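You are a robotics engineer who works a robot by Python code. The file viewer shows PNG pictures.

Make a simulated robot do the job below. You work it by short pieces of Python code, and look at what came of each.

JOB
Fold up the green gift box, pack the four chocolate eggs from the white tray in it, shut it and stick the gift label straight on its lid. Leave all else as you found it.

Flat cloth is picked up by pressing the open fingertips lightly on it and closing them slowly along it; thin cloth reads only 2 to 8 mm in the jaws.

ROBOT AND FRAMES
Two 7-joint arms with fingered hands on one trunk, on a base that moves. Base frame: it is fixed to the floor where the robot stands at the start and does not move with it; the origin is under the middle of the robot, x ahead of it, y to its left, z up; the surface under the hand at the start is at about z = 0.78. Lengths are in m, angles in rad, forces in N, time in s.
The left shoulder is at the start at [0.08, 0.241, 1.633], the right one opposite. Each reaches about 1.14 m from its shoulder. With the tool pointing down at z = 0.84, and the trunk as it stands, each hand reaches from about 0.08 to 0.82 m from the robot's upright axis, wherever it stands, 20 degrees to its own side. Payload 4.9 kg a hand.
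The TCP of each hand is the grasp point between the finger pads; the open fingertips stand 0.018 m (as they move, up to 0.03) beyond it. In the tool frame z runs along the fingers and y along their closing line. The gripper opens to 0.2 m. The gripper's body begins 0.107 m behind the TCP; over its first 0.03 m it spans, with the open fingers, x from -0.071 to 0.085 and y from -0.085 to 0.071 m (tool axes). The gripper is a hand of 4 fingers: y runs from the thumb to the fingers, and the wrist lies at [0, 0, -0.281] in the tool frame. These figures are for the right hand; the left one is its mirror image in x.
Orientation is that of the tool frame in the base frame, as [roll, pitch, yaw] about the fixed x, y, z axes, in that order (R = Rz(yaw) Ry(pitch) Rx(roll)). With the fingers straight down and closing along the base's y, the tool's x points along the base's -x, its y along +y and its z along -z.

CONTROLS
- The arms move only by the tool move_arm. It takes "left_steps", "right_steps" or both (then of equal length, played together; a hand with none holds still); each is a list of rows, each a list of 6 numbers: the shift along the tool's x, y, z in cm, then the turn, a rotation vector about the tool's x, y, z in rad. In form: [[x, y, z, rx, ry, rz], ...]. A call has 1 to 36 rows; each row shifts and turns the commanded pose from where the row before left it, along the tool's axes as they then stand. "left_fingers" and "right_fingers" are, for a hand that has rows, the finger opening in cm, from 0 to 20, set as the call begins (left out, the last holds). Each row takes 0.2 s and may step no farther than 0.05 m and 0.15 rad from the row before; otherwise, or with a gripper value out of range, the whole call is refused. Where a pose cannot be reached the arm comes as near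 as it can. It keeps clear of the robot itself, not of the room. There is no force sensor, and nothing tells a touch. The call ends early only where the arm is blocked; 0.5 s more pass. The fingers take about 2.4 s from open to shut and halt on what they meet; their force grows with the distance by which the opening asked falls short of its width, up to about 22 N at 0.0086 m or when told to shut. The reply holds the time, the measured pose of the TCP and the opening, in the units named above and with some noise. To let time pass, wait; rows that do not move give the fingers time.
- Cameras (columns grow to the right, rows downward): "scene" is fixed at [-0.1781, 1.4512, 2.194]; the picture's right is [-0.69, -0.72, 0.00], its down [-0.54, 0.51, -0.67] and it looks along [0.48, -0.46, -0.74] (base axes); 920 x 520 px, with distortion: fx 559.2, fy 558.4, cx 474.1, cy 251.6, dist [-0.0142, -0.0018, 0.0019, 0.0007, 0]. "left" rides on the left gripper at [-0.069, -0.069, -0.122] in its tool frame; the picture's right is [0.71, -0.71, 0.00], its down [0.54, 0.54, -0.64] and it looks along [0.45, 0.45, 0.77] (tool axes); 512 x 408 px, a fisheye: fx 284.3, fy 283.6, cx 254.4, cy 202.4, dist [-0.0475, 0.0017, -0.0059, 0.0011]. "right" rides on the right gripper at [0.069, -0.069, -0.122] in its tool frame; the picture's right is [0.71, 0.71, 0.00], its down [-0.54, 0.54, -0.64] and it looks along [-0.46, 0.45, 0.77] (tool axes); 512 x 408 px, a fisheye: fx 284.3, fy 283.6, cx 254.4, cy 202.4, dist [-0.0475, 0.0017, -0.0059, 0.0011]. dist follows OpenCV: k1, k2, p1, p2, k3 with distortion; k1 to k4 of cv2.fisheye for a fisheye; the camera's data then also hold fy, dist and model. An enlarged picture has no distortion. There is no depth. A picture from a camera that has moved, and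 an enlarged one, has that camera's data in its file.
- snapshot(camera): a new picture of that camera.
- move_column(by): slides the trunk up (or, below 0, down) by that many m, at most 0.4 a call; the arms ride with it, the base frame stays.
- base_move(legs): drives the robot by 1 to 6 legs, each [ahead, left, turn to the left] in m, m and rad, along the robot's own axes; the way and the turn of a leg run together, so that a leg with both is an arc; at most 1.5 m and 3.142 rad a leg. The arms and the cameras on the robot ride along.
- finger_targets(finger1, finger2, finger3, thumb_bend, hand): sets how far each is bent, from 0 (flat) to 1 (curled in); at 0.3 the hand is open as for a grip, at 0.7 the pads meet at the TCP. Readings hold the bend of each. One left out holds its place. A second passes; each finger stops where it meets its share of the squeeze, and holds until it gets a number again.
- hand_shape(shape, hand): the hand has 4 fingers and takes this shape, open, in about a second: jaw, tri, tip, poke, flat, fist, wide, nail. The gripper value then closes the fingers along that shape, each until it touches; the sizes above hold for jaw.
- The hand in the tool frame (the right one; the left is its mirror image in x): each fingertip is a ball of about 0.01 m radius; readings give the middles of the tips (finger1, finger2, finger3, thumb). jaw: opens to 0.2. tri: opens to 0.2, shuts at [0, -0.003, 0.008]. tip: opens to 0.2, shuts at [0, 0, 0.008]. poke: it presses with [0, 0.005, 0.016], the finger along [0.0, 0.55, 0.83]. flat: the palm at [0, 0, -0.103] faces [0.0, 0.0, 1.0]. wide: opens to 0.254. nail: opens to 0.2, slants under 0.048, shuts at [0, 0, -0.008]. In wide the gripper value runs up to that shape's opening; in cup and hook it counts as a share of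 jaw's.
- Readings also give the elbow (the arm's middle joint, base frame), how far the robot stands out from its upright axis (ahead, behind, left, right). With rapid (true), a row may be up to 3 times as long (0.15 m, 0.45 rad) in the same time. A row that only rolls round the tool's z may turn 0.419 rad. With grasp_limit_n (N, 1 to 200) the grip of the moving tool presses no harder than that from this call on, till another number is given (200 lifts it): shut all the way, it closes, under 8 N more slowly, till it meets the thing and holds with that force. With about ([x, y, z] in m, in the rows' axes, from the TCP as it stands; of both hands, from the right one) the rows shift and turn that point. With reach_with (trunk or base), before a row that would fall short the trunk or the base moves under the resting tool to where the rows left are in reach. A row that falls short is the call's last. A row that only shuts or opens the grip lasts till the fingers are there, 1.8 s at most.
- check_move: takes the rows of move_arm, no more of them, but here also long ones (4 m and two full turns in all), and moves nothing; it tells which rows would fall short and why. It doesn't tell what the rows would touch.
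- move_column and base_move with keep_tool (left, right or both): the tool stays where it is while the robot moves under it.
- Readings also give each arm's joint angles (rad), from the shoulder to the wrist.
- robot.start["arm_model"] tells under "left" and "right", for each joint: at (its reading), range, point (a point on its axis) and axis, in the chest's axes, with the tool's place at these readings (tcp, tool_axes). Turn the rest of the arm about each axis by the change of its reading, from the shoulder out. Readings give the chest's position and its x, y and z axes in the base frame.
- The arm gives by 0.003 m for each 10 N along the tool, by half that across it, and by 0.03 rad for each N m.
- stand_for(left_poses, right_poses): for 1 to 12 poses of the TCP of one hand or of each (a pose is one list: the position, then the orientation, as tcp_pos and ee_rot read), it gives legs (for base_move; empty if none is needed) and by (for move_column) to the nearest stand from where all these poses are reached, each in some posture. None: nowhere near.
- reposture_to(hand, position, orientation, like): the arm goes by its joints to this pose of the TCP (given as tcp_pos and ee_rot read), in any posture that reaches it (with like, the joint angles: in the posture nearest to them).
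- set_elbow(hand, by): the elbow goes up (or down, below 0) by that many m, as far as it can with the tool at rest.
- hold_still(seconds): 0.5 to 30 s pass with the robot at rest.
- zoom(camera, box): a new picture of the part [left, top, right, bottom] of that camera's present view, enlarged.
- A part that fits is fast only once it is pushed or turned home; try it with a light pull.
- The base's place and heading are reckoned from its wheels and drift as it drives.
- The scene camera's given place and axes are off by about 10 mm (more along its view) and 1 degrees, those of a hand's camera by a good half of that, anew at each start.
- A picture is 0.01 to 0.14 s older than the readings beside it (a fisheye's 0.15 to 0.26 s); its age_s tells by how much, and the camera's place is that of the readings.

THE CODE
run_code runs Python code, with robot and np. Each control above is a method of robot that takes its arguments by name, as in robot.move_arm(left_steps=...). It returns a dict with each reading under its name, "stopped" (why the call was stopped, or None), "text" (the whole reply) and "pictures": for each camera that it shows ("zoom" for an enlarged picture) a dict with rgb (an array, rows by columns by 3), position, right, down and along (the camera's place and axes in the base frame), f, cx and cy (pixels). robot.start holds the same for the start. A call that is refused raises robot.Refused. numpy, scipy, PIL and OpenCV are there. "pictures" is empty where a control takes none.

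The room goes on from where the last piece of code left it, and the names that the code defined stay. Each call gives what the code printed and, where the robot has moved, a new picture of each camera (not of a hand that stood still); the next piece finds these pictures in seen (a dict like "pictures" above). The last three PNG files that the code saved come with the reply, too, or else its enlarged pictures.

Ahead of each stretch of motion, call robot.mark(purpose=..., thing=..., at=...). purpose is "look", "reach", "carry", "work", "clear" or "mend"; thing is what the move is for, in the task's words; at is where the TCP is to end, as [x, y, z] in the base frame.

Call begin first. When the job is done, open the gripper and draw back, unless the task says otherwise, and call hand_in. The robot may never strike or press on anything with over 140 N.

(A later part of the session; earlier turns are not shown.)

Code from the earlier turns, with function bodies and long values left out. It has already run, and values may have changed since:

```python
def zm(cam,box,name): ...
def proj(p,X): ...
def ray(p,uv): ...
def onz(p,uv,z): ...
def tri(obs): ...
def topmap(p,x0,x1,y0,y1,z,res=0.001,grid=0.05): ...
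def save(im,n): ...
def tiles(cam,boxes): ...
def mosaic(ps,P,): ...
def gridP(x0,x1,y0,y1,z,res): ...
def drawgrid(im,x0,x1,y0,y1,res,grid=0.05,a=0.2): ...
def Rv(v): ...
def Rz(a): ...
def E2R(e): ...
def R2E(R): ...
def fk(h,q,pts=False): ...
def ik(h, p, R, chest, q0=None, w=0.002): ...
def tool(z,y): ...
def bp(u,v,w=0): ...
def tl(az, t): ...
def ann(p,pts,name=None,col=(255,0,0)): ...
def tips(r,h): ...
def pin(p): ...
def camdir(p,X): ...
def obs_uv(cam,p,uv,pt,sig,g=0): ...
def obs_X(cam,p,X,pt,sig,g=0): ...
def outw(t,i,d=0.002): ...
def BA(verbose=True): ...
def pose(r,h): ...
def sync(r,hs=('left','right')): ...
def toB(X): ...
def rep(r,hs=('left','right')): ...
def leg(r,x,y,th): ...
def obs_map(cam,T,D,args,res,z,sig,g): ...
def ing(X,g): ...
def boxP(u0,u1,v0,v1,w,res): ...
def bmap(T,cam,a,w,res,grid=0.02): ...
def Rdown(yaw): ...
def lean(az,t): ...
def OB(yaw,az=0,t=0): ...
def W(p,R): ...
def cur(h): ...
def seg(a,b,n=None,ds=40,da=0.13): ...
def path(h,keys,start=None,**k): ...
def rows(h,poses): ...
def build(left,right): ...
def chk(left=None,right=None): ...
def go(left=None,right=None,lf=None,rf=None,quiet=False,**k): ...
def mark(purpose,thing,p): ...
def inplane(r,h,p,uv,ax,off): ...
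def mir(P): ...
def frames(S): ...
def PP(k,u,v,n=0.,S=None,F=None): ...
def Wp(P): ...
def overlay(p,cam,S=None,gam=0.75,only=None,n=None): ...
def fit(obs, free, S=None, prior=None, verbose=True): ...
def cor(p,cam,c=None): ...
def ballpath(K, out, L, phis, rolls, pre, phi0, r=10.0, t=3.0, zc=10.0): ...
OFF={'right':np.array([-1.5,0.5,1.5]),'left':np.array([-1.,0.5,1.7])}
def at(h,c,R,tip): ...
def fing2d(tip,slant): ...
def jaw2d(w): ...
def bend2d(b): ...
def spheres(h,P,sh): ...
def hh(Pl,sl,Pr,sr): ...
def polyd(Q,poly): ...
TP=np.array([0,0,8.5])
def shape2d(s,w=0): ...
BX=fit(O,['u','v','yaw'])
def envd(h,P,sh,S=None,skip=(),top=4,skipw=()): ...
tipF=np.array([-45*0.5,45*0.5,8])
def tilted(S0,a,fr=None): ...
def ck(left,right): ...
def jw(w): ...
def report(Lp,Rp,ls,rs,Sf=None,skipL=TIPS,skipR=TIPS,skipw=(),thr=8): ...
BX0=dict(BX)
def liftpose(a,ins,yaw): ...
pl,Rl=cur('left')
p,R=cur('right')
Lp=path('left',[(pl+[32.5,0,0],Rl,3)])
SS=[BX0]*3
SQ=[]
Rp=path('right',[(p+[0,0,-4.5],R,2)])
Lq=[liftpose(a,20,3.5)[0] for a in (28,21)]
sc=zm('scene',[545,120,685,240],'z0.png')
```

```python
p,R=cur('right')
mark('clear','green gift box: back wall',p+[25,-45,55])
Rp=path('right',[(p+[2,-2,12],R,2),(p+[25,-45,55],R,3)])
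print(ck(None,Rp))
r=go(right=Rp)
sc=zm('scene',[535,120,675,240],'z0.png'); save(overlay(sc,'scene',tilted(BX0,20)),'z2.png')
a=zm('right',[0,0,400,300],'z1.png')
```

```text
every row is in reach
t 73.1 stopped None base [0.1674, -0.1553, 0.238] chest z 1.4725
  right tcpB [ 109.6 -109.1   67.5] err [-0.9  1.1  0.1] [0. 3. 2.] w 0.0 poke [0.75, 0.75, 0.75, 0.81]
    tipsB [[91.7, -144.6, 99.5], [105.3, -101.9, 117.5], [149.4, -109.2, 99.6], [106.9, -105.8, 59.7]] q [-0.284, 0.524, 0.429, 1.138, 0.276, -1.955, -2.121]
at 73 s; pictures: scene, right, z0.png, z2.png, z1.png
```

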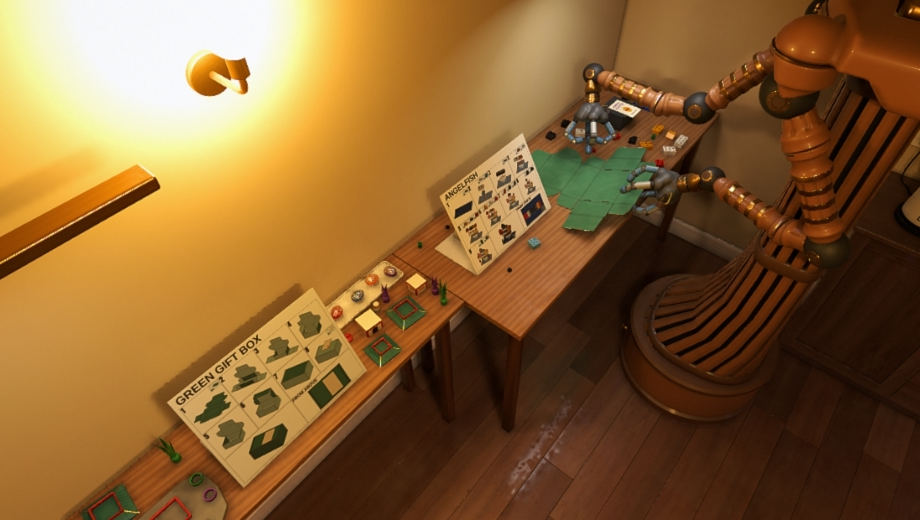

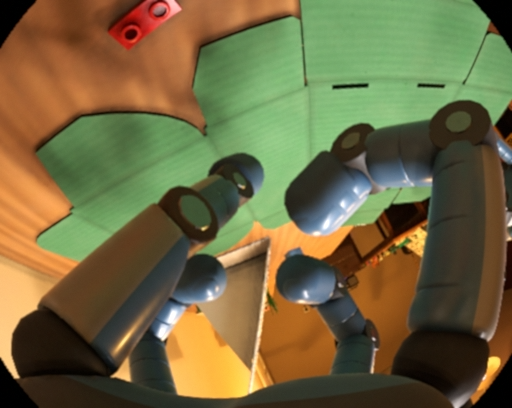

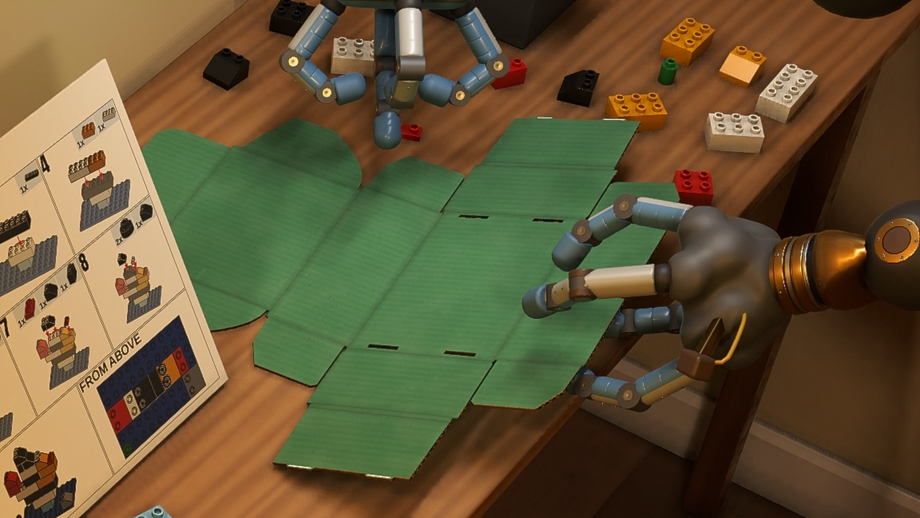

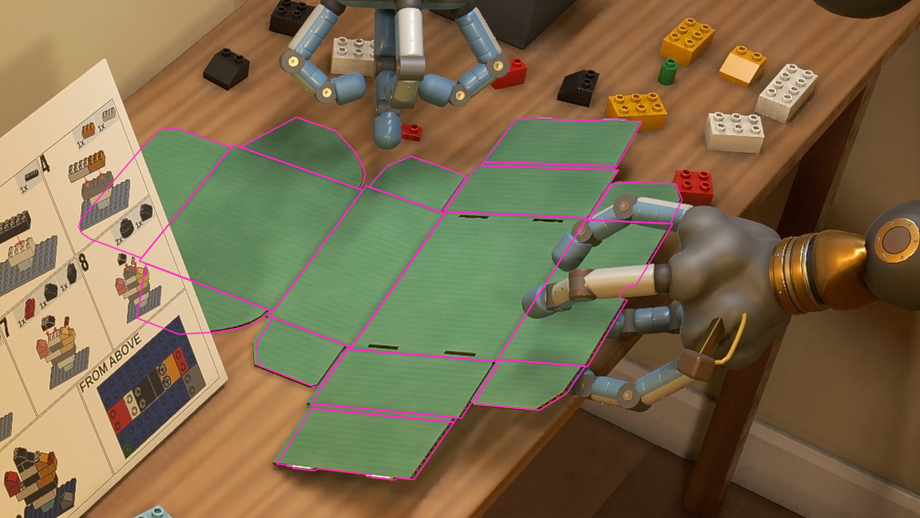

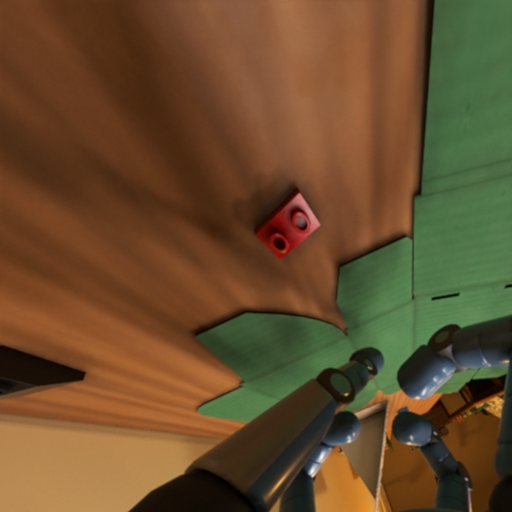

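```python
mark('work','green gift box: lower the floor panel',liftpose(6,14,1)[0][0])
r=go([liftpose(16,18,3)[0],liftpose(11,16,2)[0]])
sc=zm('scene',[535,120,675,240],'z0.png'); save(overlay(sc,'scene',tilted(BX0,10)),'z2.png')
a=zm('left',[120,60,330,300],'z1.png')
```

```text
t 73.9 stopped None base [0.1673, -0.1553, 0.238] chest z 1.4726
  left tcpB [-151.7   55.6   58. ] err [-0.2  3.4  1.6] [-2.  1.  1.] w 0.0697 wide [0.56, 0.56, 0.56, 0.56]
    tipsB [[-164.2, 87.4, 26.5], [-161.7, 23.6, 26.8], [-125.7, 24.0, 79.8], [-128.2, 89.1, 79.0]] q [-0.155, -0.698, -0.374, 2.066, -0.97, -0.648, -1.422]
at 74 s; pictures: scene, left, z0.png, z2.png, z1.png
```

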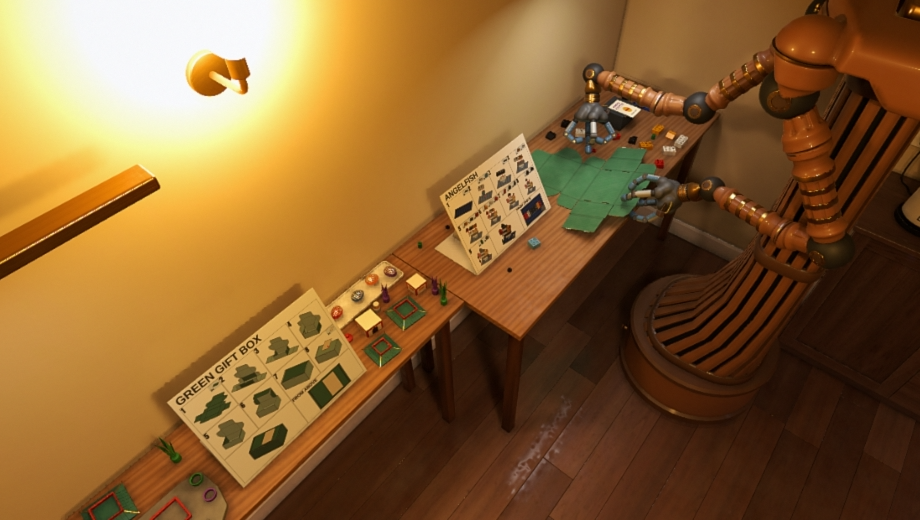

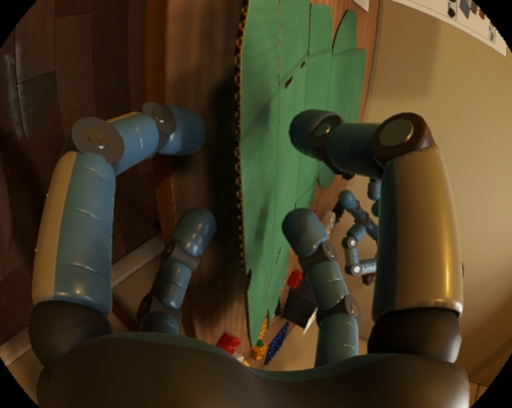

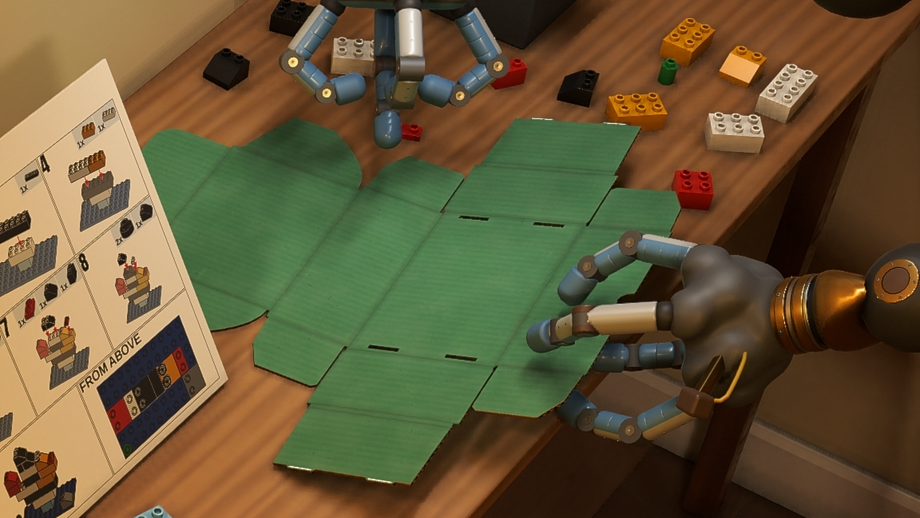

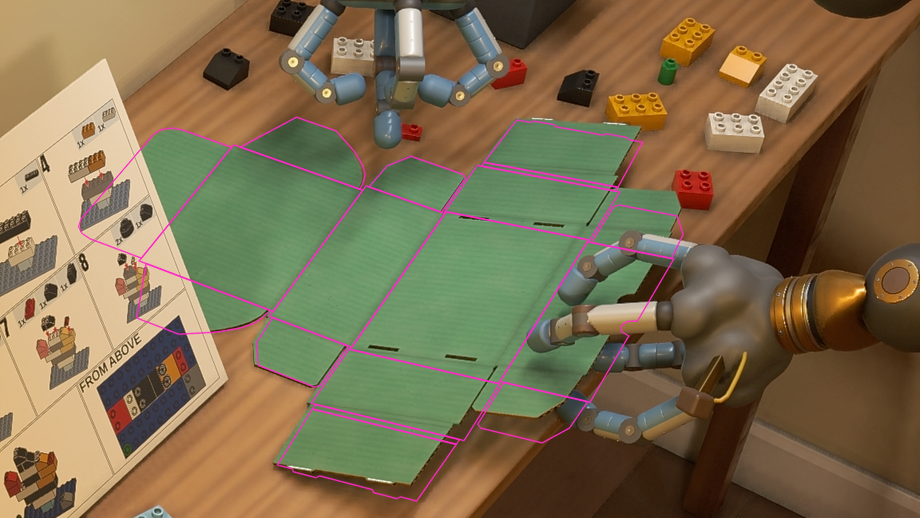

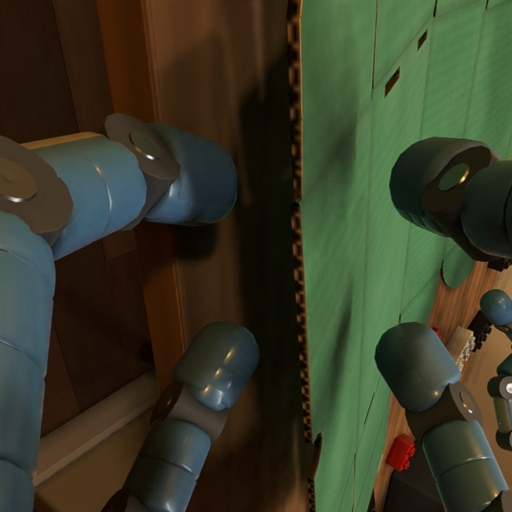

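```python
S17=tilted(BX0,17); SB=dict(BX0); SB['back']=17
tipB=np.array([-5,5,8.])
Rb=OB(-131.5,183.5,45); cb=PP('base',-33,-5,1.5+12,S=BX0); Pb=at('left',cb,Rb,tipB)
pl,Rl=cur('left')
L1=path('left',[(pl+[-28,0,3],Rl,1),(pl+[-50,0,22],Rl,1),(pl+[-45,-8,55],Rl,1)])
L2=path('left',[((-130,15,105),OB(-131.5,183.5,50),3),(Pb[0]+[0,0,50],Rb,3),(Pb[0]+[1,0,25],Rb,2),(Pb[0]+[0,0,5],Rb,2),(Pb[0]+[0,0,-5],Rb,2)],start=L1[-1])
Rr=OB(93,-87,50); c1=PP('dR',222,-195,0,S=SB); c1[2]=24; Pr=at('right',c1,Rr,TP)
R1=path('right',[((140,-160,80),OB(112,-68,39),3)]); R2=path('right',[(Pr[0]+[0,0,45],Rr,5),(Pr[0]+[0,0,45],Rr,4),(Pr[0],Rr,3)],start=R1[-1])
report(L1+L2,R1+R2,lambda i: jw(max(0,min(70,70-15*(i-3)))),shape2d('poke'),lambda i:S17 if i<10 else SB,thr=10)
print(ck(L1+L2,R1+R2))
```

```text
4 [('L', 6.0, 'f1d', 'front')]
9 [('L', 1.4, 'f2m', 'front'), ('L', 1.5, 'f2m', 'base')]
12 [('L', 5.5, 'f2d', 'base'), ('L', 8.5, 'f2d', 'table'), ('L', 9.3, 'f2m', 'front')]
13 [('L', 0.5, 'f2d', 'base'), ('L', 3.5, 'f2d', 'table'), ('L', 4.8, 'f2m', 'front'), ('R', 5.3, 'thm', 'BRICK')]
14 [('L', -4.5, 'f2d', 'base'), ('L', -1.5, 'f2d', 'table'), ('L', 0.7, 'f2m', 'front'), ('R', -9.1, 'thm', 'BRICK')]
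rows 15
every row is in reach
at 74 s; pictures: scene
```

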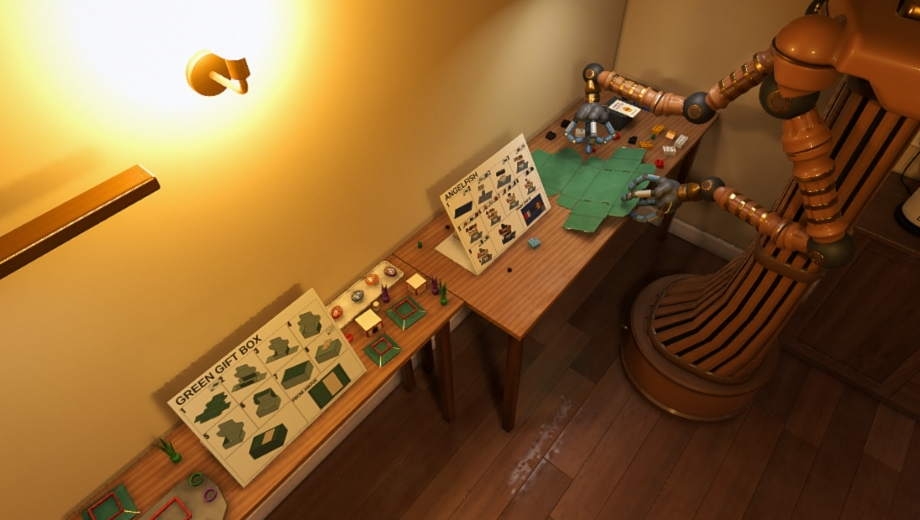

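```python
Rr=OB(95,-85,36); c1=PP('dR',222,-195,0,S=SB); c1[2]=20; Pr=at('right',c1,Rr,TP)
R1=path('right',[((140,-160,80),OB(112,-68,35),3)]); R2=path('right',[(Pr[0]+[0,0,45],Rr,5),(Pr[0]+[0,0,20],Rr,3)],start=R1[-1])
L2=path('left',[((-130,15,112),OB(-131.5,183.5,50),3),(Pb[0]+[0,0,55],Rb,3),(Pb[0]+[1,0,25],Rb,2),(Pb[0]+[0,0,5],Rb,2),(Pb[0]+[0,0,-4],Rb,2)],start=L1[-1])
print(envd('right',Pr,shape2d('poke'),SB),ck(L1+L2,R1+R2))
mark('work','green gift box: press the floor panel flat',Pb[0])
go(L1,R1,quiet=True); r=go(L2,R2,lf=0); print(r['left_fingertips'])
sc=zm('scene',[525,110,665,240],'z0.png'); save(overlay(sc,'scene',SB),'z2.png')
a=zm('right',[30,0,480,330],'z0.png'); save(overlay(a,'right',SB),'z1.png')
```

```text
[(-3.5, 'thm', 'BRICK'), (8.3, 'thdT', 'table'), (22.5, 'f2d', 'dR'), (38.1, 'cam', 'DISP')] every row is in reach
t 78.5 stopped None base [0.1673, -0.1552, 0.238] chest z 1.4733
  left tcpB [-66.2  -8.8  25.3] err [0.3 2.5 4.1] [ 6.  1. -3.] w 0.0001 wide [0.69, 0.7, 0.69, 0.7]
    tipsB [[-64.9, -0.9, 13.8], [-62.7, -13.1, 15.6], [-53.5, -15.0, 25.0], [-56.1, -2.0, 23.9]] q [-0.215, -0.354, -0.445, 1.904, -0.716, -1.002, -1.504]
  right tcpB [ 191.6 -188.4   46.1] err [-4.8  1.1  0.4] [ 4. -1.  2.] w 0.0 poke [0.75, 0.75, 0.75, 0.81]
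    tipsB [[159.6, -213.7, 76.8], [191.1, -182.8, 96.5], [227.1, -208.3, 77.1], [190.5, -182.9, 39.2]] q [-0.148, 0.618, 0.581, 0.946, 0.258, -1.731, -1.948]
[[-0.0104, -0.0006, 0.0094], [0.0, 0.0064, 0.0091], [0.0109, -0.0011, 0.0089], [0.0001, -0.0089, 0.0084]]
at 79 s; pictures: scene, right, left, z2.png, z0.png, z1.png
```

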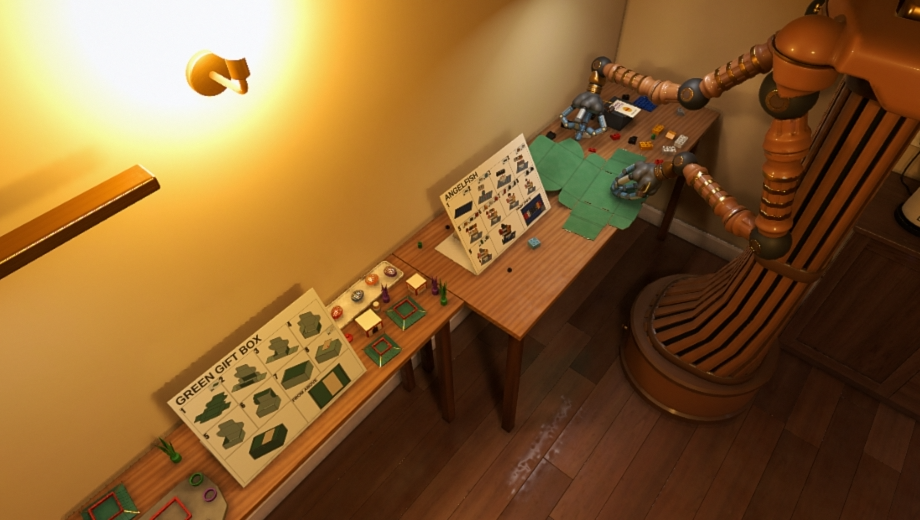

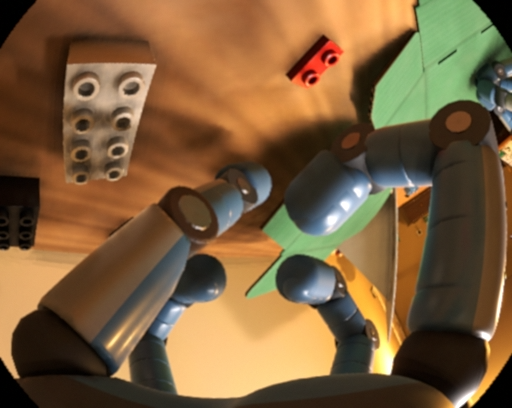

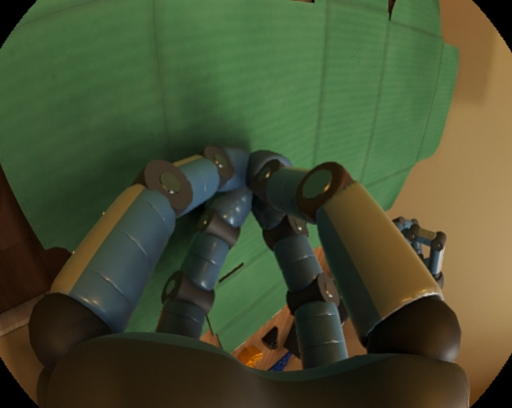

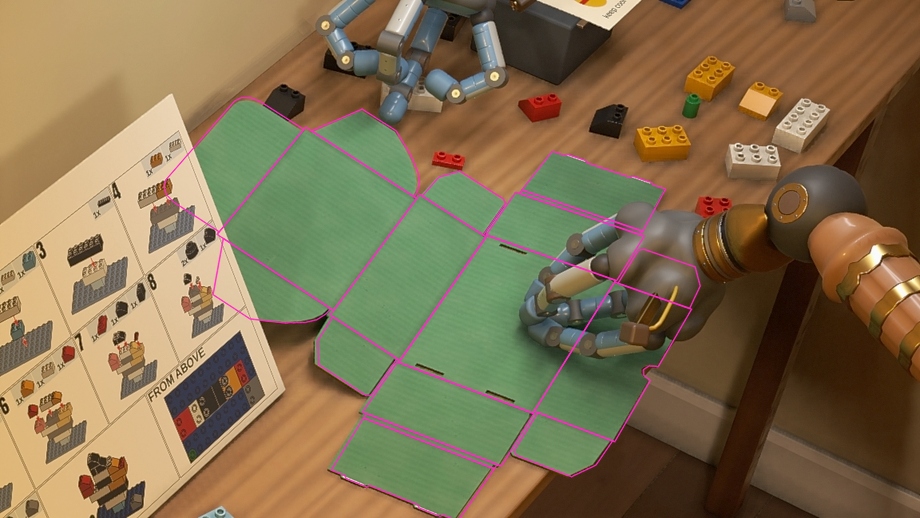

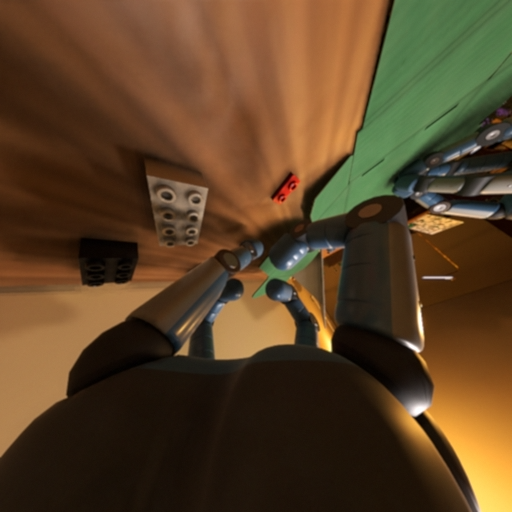

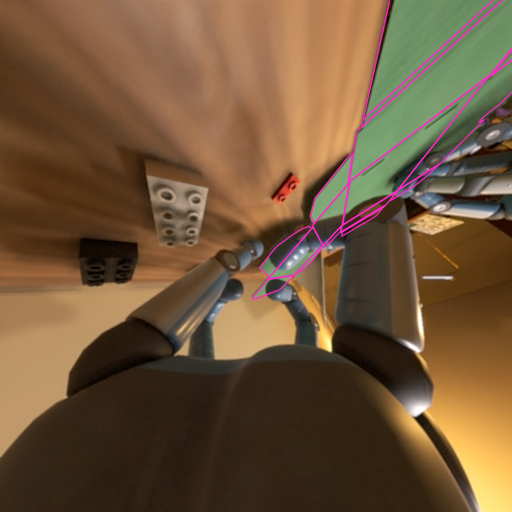

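```python
OFF['right']=np.array([-3.5,1.0,0.8])
def bpose(ph):
    S=dict(BX0); S['back']=ph
    ln=np.interp(ph,[17,25,60,130],[36,40,70,72]); az=np.interp(ph,[17,60,130],[-85,-84,-80])
    return at('right',PP('dR',np.interp(ph,[17,90],[222,212]),-143,-12,S=S),OB(180+az,az,ln),TP),S
Rr=OB(95,-85,36)
Rp=path('right',[at('right',(189,-177,25),Rr,TP)+(2,),at('right',(189,-160,22),Rr,TP)+(1,),at('right',(190,-136,23),Rr,TP)+(2,)]); SS=[SB]*5
for ph in (17,22,29,37,46,55,65,76,87,98,108,116,123,128):
    P,S=bpose(ph); Rp.append(P); SS.append(S)
report(None,Rp,shape2d('jaw',0),shape2d('poke'),lambda i:SS[i],thr=6)
for ph in (120,125,130,135):
    S=dict(BX0); S['back']=ph; print(ph,envd('left',cur('left'),shape2d('jaw',0),S,skipw=('base','table','front'),top=2))
chk(None,Rp)
```

```text
1 [('R', 4.8, 'thm', 'BRICK')]
4 [('R', 3.7, 'thm', 'dR')]
5 [('R', -6.7, 'thd', 'dR')]
6 [('R', -5.5, 'thd', 'dR')]
7 [('R', -3.2, 'thd', 'dR')]
8 [('R', -0.5, 'thd', 'dR')]
9 [('R', 1.8, 'thd', 'dR')]
10 [('R', 2.9, 'thd', 'dR')]
11 [('R', 3.3, 'thd', 'dR')]
12 [('R', 3.1, 'thd', 'dR')]
13 [('R', 2.8, 'thd', 'dR')]
14 [('R', 2.3, 'thd', 'dR')]
15 [('R', 1.6, 'thd', 'dR')]
16 [('R', 0.9, 'thd', 'dR')]
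17 [('R', 0.0, 'thd', 'dR')]
18 [('R', -0.6, 'thd', 'dR')]
rows 19
120 [(40.4, 'palm', 'lid'), (40.4, 'palm', 'tuck')]
125 [(22.0, 'palm', 'tuck'), (22.1, 'palm', 'lid')]
130 [(3.3, 'palm', 'tuck'), (4.0, 'palm', 'lid')]
135 [(-15.7, 'palm', 'tuck'), (-12.9, 'palm', 'lid')]
right_steps 19 max step 2.83 0.135
every row is in reach
right fingertips at the last pose, as now bent (base frame): [[0.685, -0.21, 0.918], [0.713, -0.186, 0.95], [0.748, -0.183, 0.918], [0.7, -0.156, 0.904]]
at 79 s; pictures: scene
```

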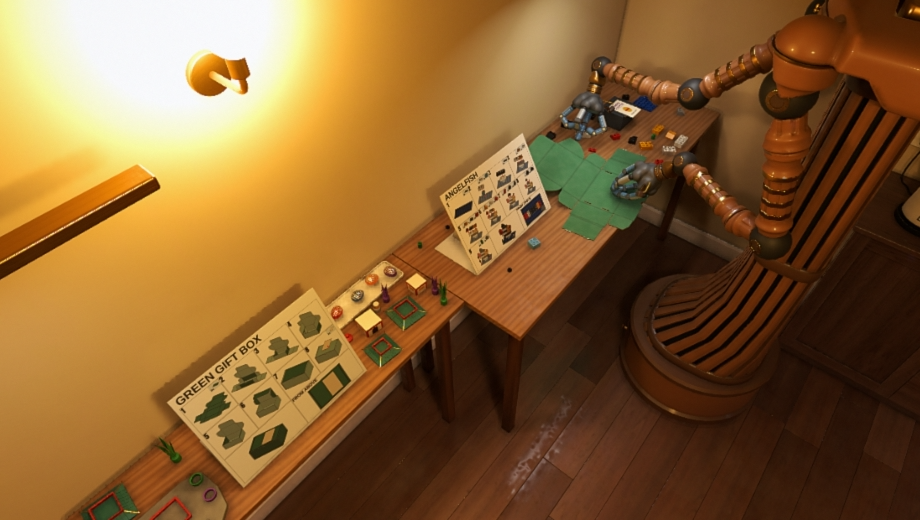

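```python
mark('work','green gift box: fold up the back wall',Rp[-1][0])
r=go(right=Rp[:13])
sc=zm('scene',[535,105,685,240],'z0.png'); save(overlay(sc,'scene',SS[12]),'z2.png')
a=zm('right',[130,0,480,330],'z0.png'); save(overlay(a,'right',SS[12]),'z1.png')
```

```text
t 81.8 stopped None base [0.1674, -0.1553, 0.238] chest z 1.472
  right tcpB [  90.4 -145.1  144.7] err [-2.9  2.2  1. ] [-2.  1.  3.] w 0.0 poke [0.75, 0.75, 0.75, 0.8]
    tipsB [[61.0, -184.7, 157.7], [93.4, -168.5, 189.6], [128.3, -177.0, 157.4], [89.4, -138.6, 141.2]] q [-0.077, 0.401, 0.49, 1.176, 0.984, -2.016, -1.785]
at 82 s; pictures: scene, right, z2.png, z0.png, z1.png
```

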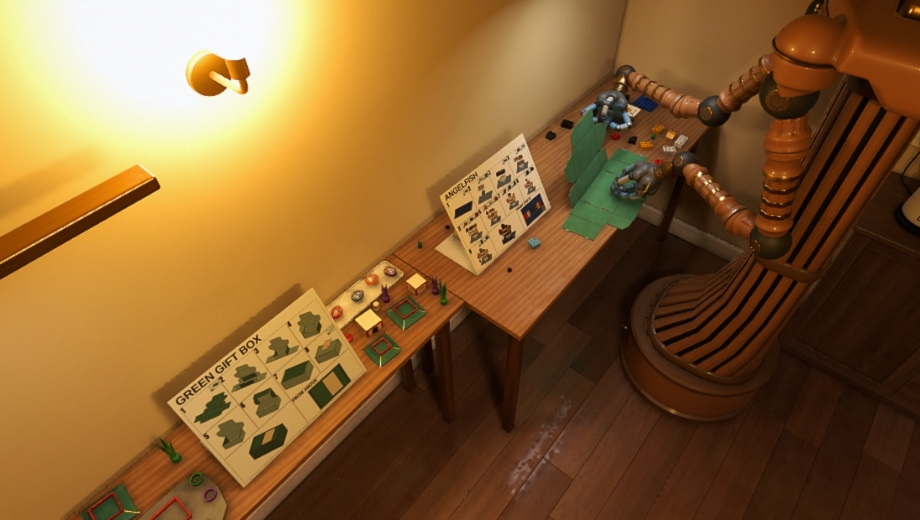

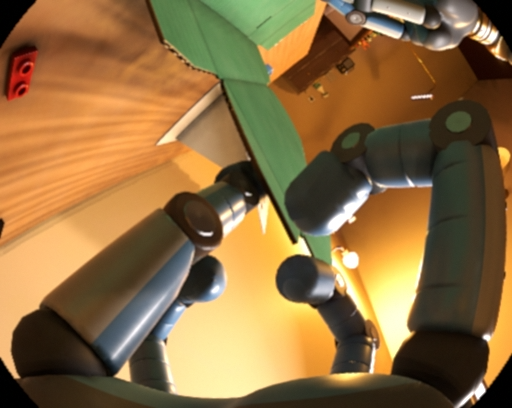

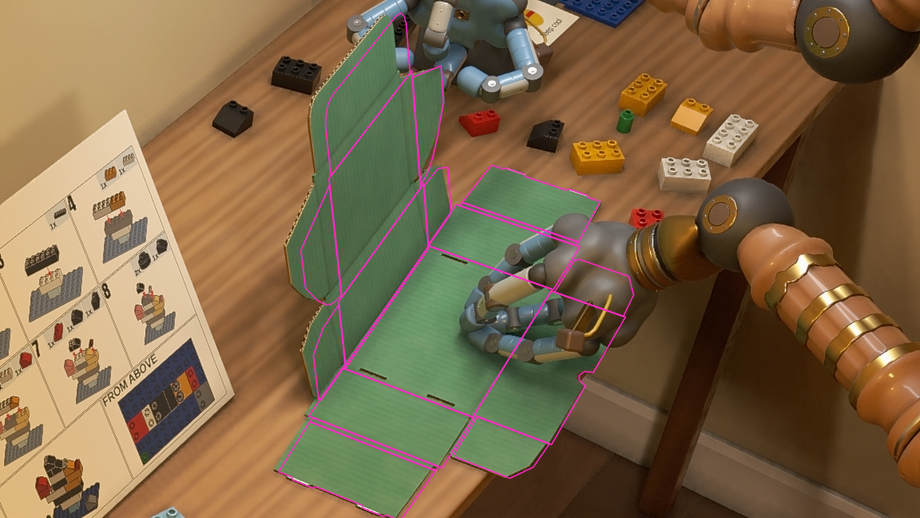

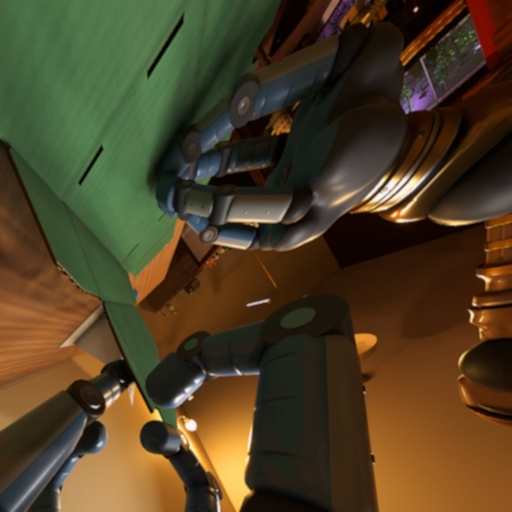

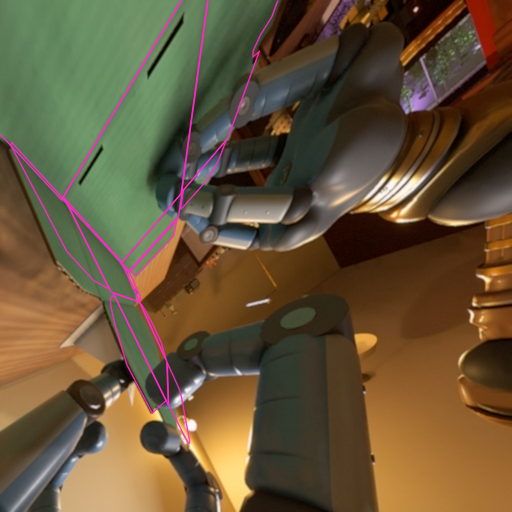

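```python
Rq=[bpose(ph)[0] for ph in (87,98,108,117,125,131)]
print(ck(None,Rq))
r=go(right=Rq)
S=dict(BX0); S.update(back=125,lid=4,dR=6)
sc=zm('scene',[545,115,695,250],'z0.png'); save(overlay(sc,'scene',S),'z1.png')
r=go(right=[bpose(ph)[0] for ph in (122,111,100,90)])
S=dict(BX0); S.update(back=90,lid=0,dR=0)
sc=zm('scene',[535,105,685,240],'z0.png'); save(overlay(sc,'scene',S),'z2.png')
```

```text
every row is in reach
t 83.5 stopped None base [0.1674, -0.1552, 0.238] chest z 1.4734
  right tcpB [ -43.7 -155.   123.1] err [-4.   0.5  2.1] [-0.  1.  1.] w 0.0 poke [0.75, 0.75, 0.75, 0.8]
    tipsB [[-71.0, -196.5, 135.1], [-39.4, -179.5, 167.2], [-4.2, -185.3, 134.8], [-45.7, -146.9, 121.6]] q [0.463, 0.106, -0.162, 1.464, 1.237, -2.016, -1.726]
t 84.8 stopped None base [0.1674, -0.1553, 0.238] chest z 1.4723
  right tcpB [  54.1 -149.2  153.3] err [-4.   0.3  4.3] [1. 1. 6.] w 0.0 poke [0.75, 0.75, 0.75, 0.82]
    tipsB [[25.4, -189.5, 166.0], [57.5, -173.0, 197.9], [92.5, -180.6, 165.7], [52.8, -142.8, 150.1]] q [0.443, 0.298, -0.25, 1.304, 1.297, -1.895, -1.665]
at 85 s; pictures: scene, right, z1.png, z0.png, z2.png
```

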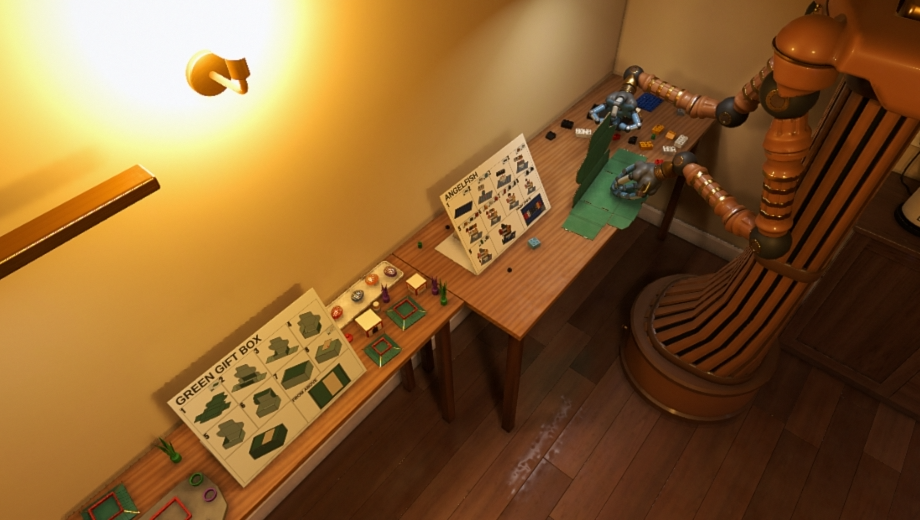

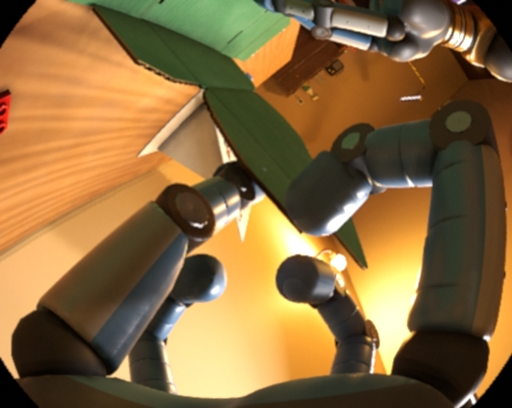

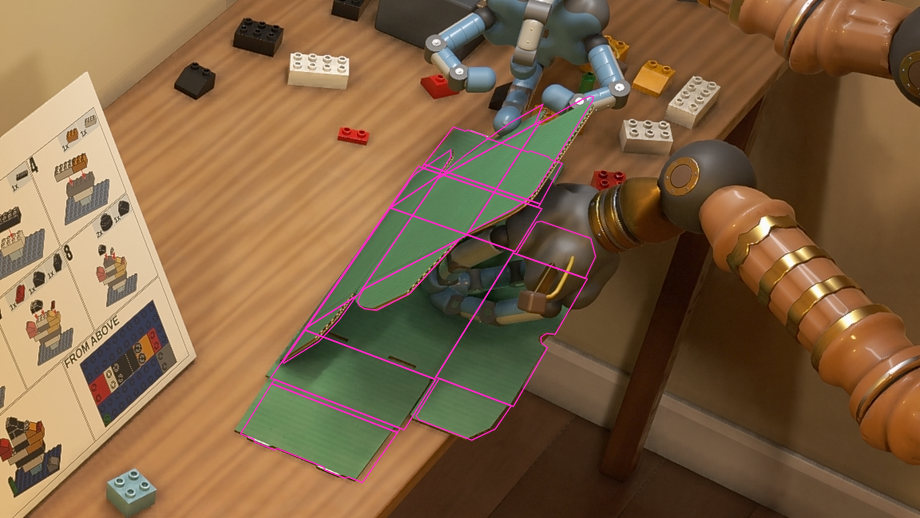

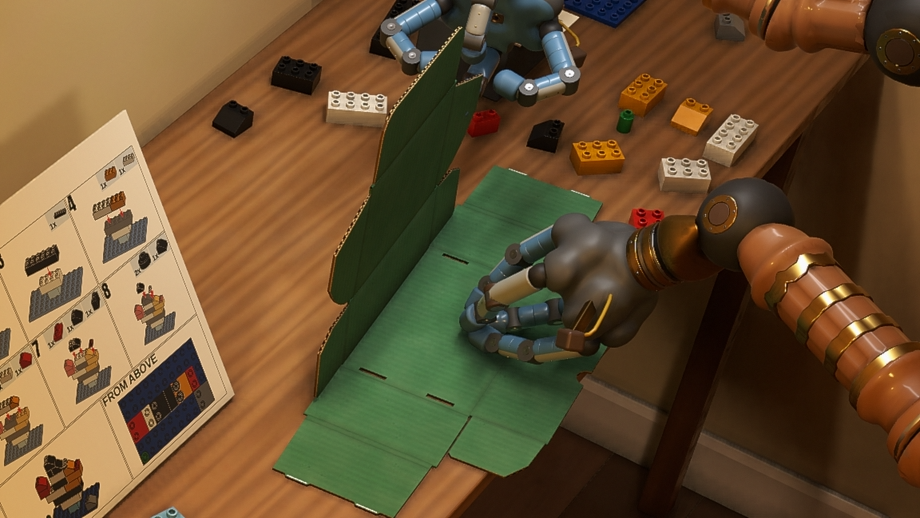

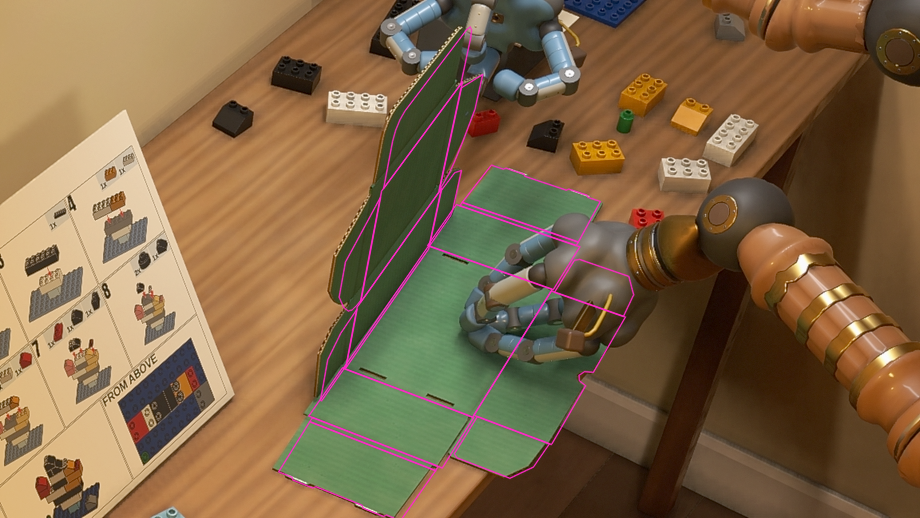

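```python
r=go(right=[bpose(ph)[0] for ph in (80,71)])
S=dict(BX0); S.update(back=76,lid=0,dR=0)
sc=zm('scene',[535,105,685,240],'z0.png'); save(overlay(sc,'scene',S),'z2.png')
a=zm('right',[130,0,400,300],'z1.png')
```

```text
t 85.7 stopped None base [0.1674, -0.1553, 0.238] chest z 1.4723
  right tcpB [ 104.4 -145.9  142.2] err [-1.1  0.7  2.5] [4. 6. 2.] w 0.0 poke [0.75, 0.75, 0.75, 0.82]
    tipsB [[73.5, -185.9, 154.8], [107.5, -169.4, 187.0], [142.1, -178.1, 154.6], [103.1, -138.6, 140.0]] q [0.396, 0.412, -0.25, 1.121, 1.302, -1.819, -1.714]
at 86 s; pictures: scene, right, z0.png, z2.png, z1.png
```

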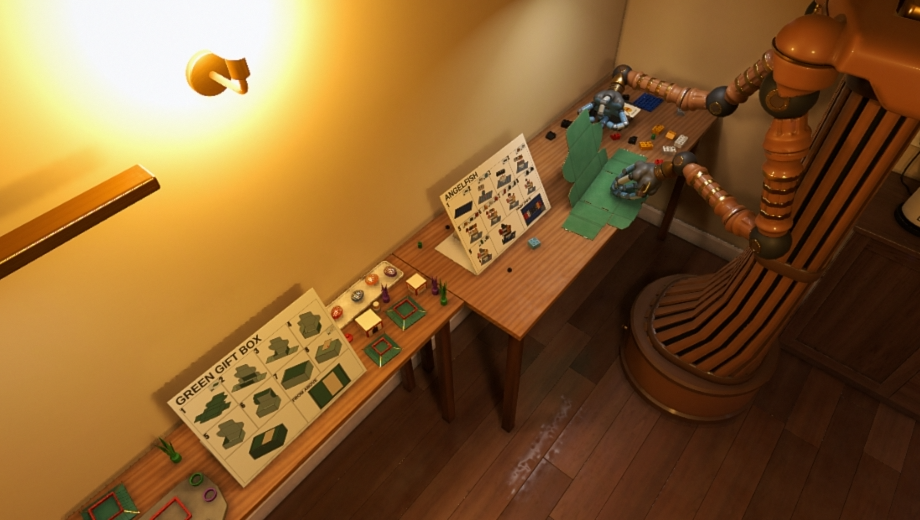

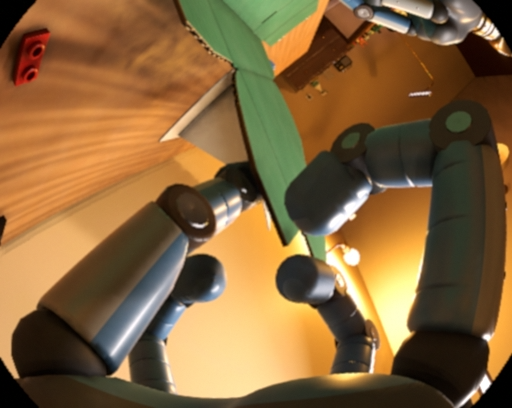

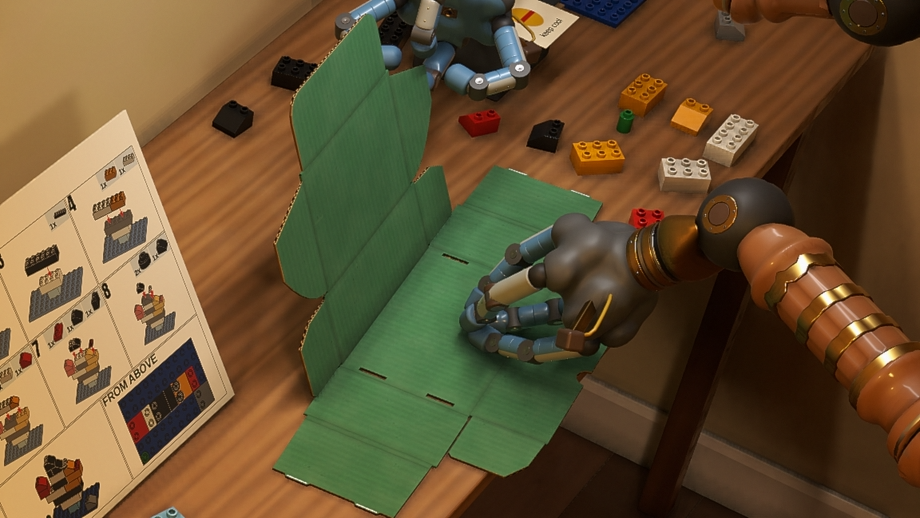

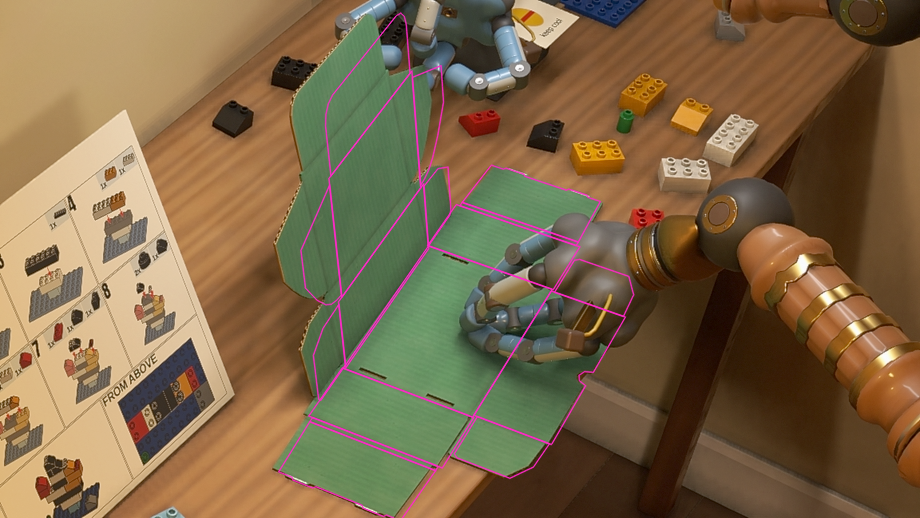

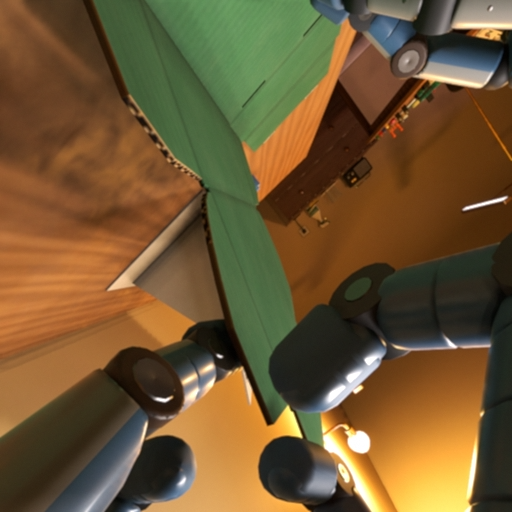

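```python
r=go(right=[bpose(ph)[0] for ph in (62,54)])
S=dict(BX0); S.update(back=60,lid=0,dR=0)
sc=zm('scene',[525,105,675,240],'z0.png'); save(overlay(sc,'scene',S),'z2.png')
a=zm('right',[130,0,400,300],'z1.png')
```

```text
t 87.1 stopped None base [0.1674, -0.1553, 0.238] chest z 1.4723
  right tcpB [ 141.3 -140.9  118.8] err [-2.5  3.  -0.2] [ 4. -4. -2.] w 0.0 poke [0.75, 0.75, 0.75, 0.82]
    tipsB [[109.4, -179.1, 134.5], [143.1, -160.2, 165.6], [178.2, -172.4, 135.0], [140.2, -133.9, 115.9]] q [0.36, 0.494, -0.272, 0.997, 1.237, -1.731, -1.758]
at 87 s; pictures: scene, right, z0.png, z2.png, z1.png
```

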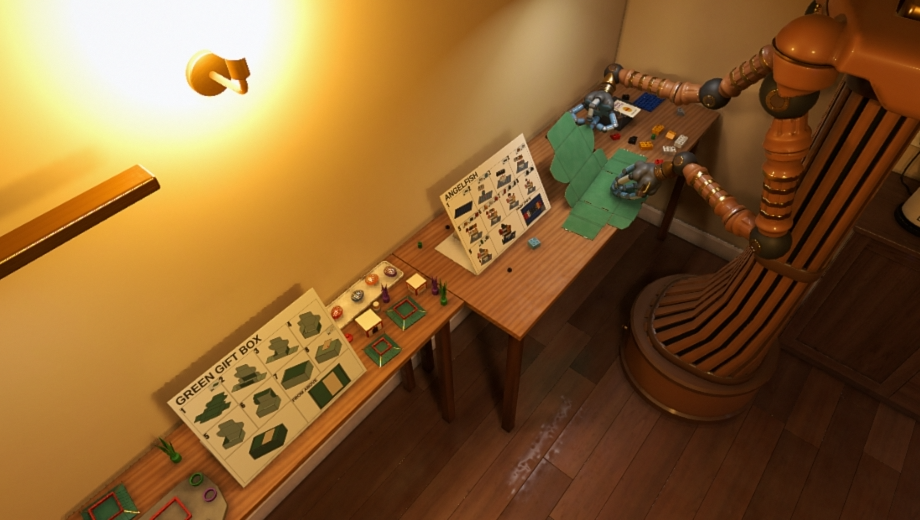

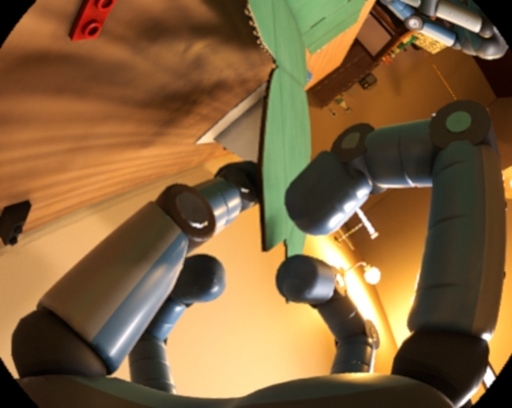

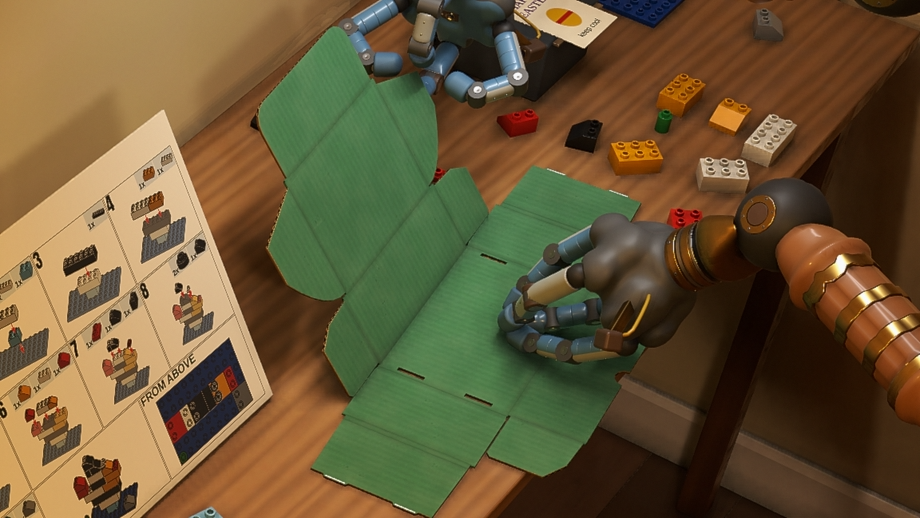

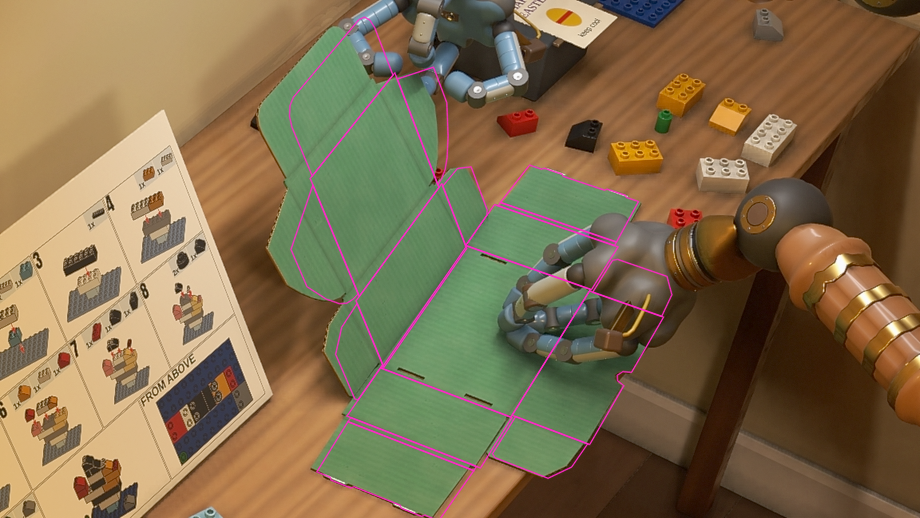

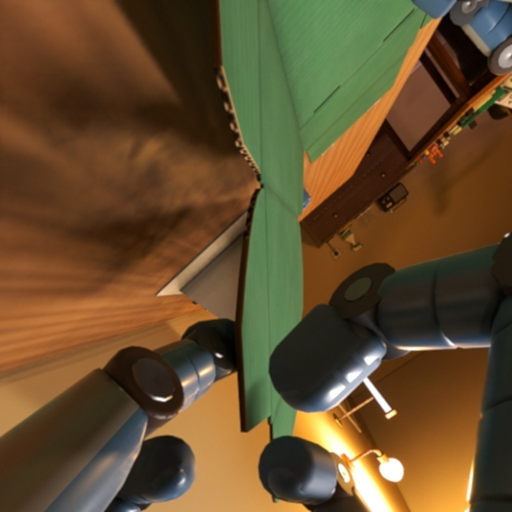

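```python
r=go(right=[bpose(ph)[0] for ph in (46,38)])
S=dict(BX0); S.update(back=45,lid=0,dR=0)
sc=zm('scene',[520,105,670,240],'z0.png'); save(overlay(sc,'scene',S),'z2.png')
a=zm('right',[130,0,400,300],'z1.png')
```

```text
t 88.0 stopped None base [0.1674, -0.1553, 0.238] chest z 1.4723
  right tcpB [ 169.1 -140.4   91.8] err [-4.1  0.6  1.3] [ 5.  4. -3.] w 0.0 poke [0.75, 0.75, 0.75, 0.82]
    tipsB [[136.6, -173.6, 115.5], [172.2, -150.0, 143.2], [205.4, -167.4, 115.5], [168.1, -134.2, 87.3]] q [0.33, 0.543, -0.34, 1.002, 1.061, -1.644, -1.695]
at 88 s; pictures: scene, right, z0.png, z2.png, z1.png
```

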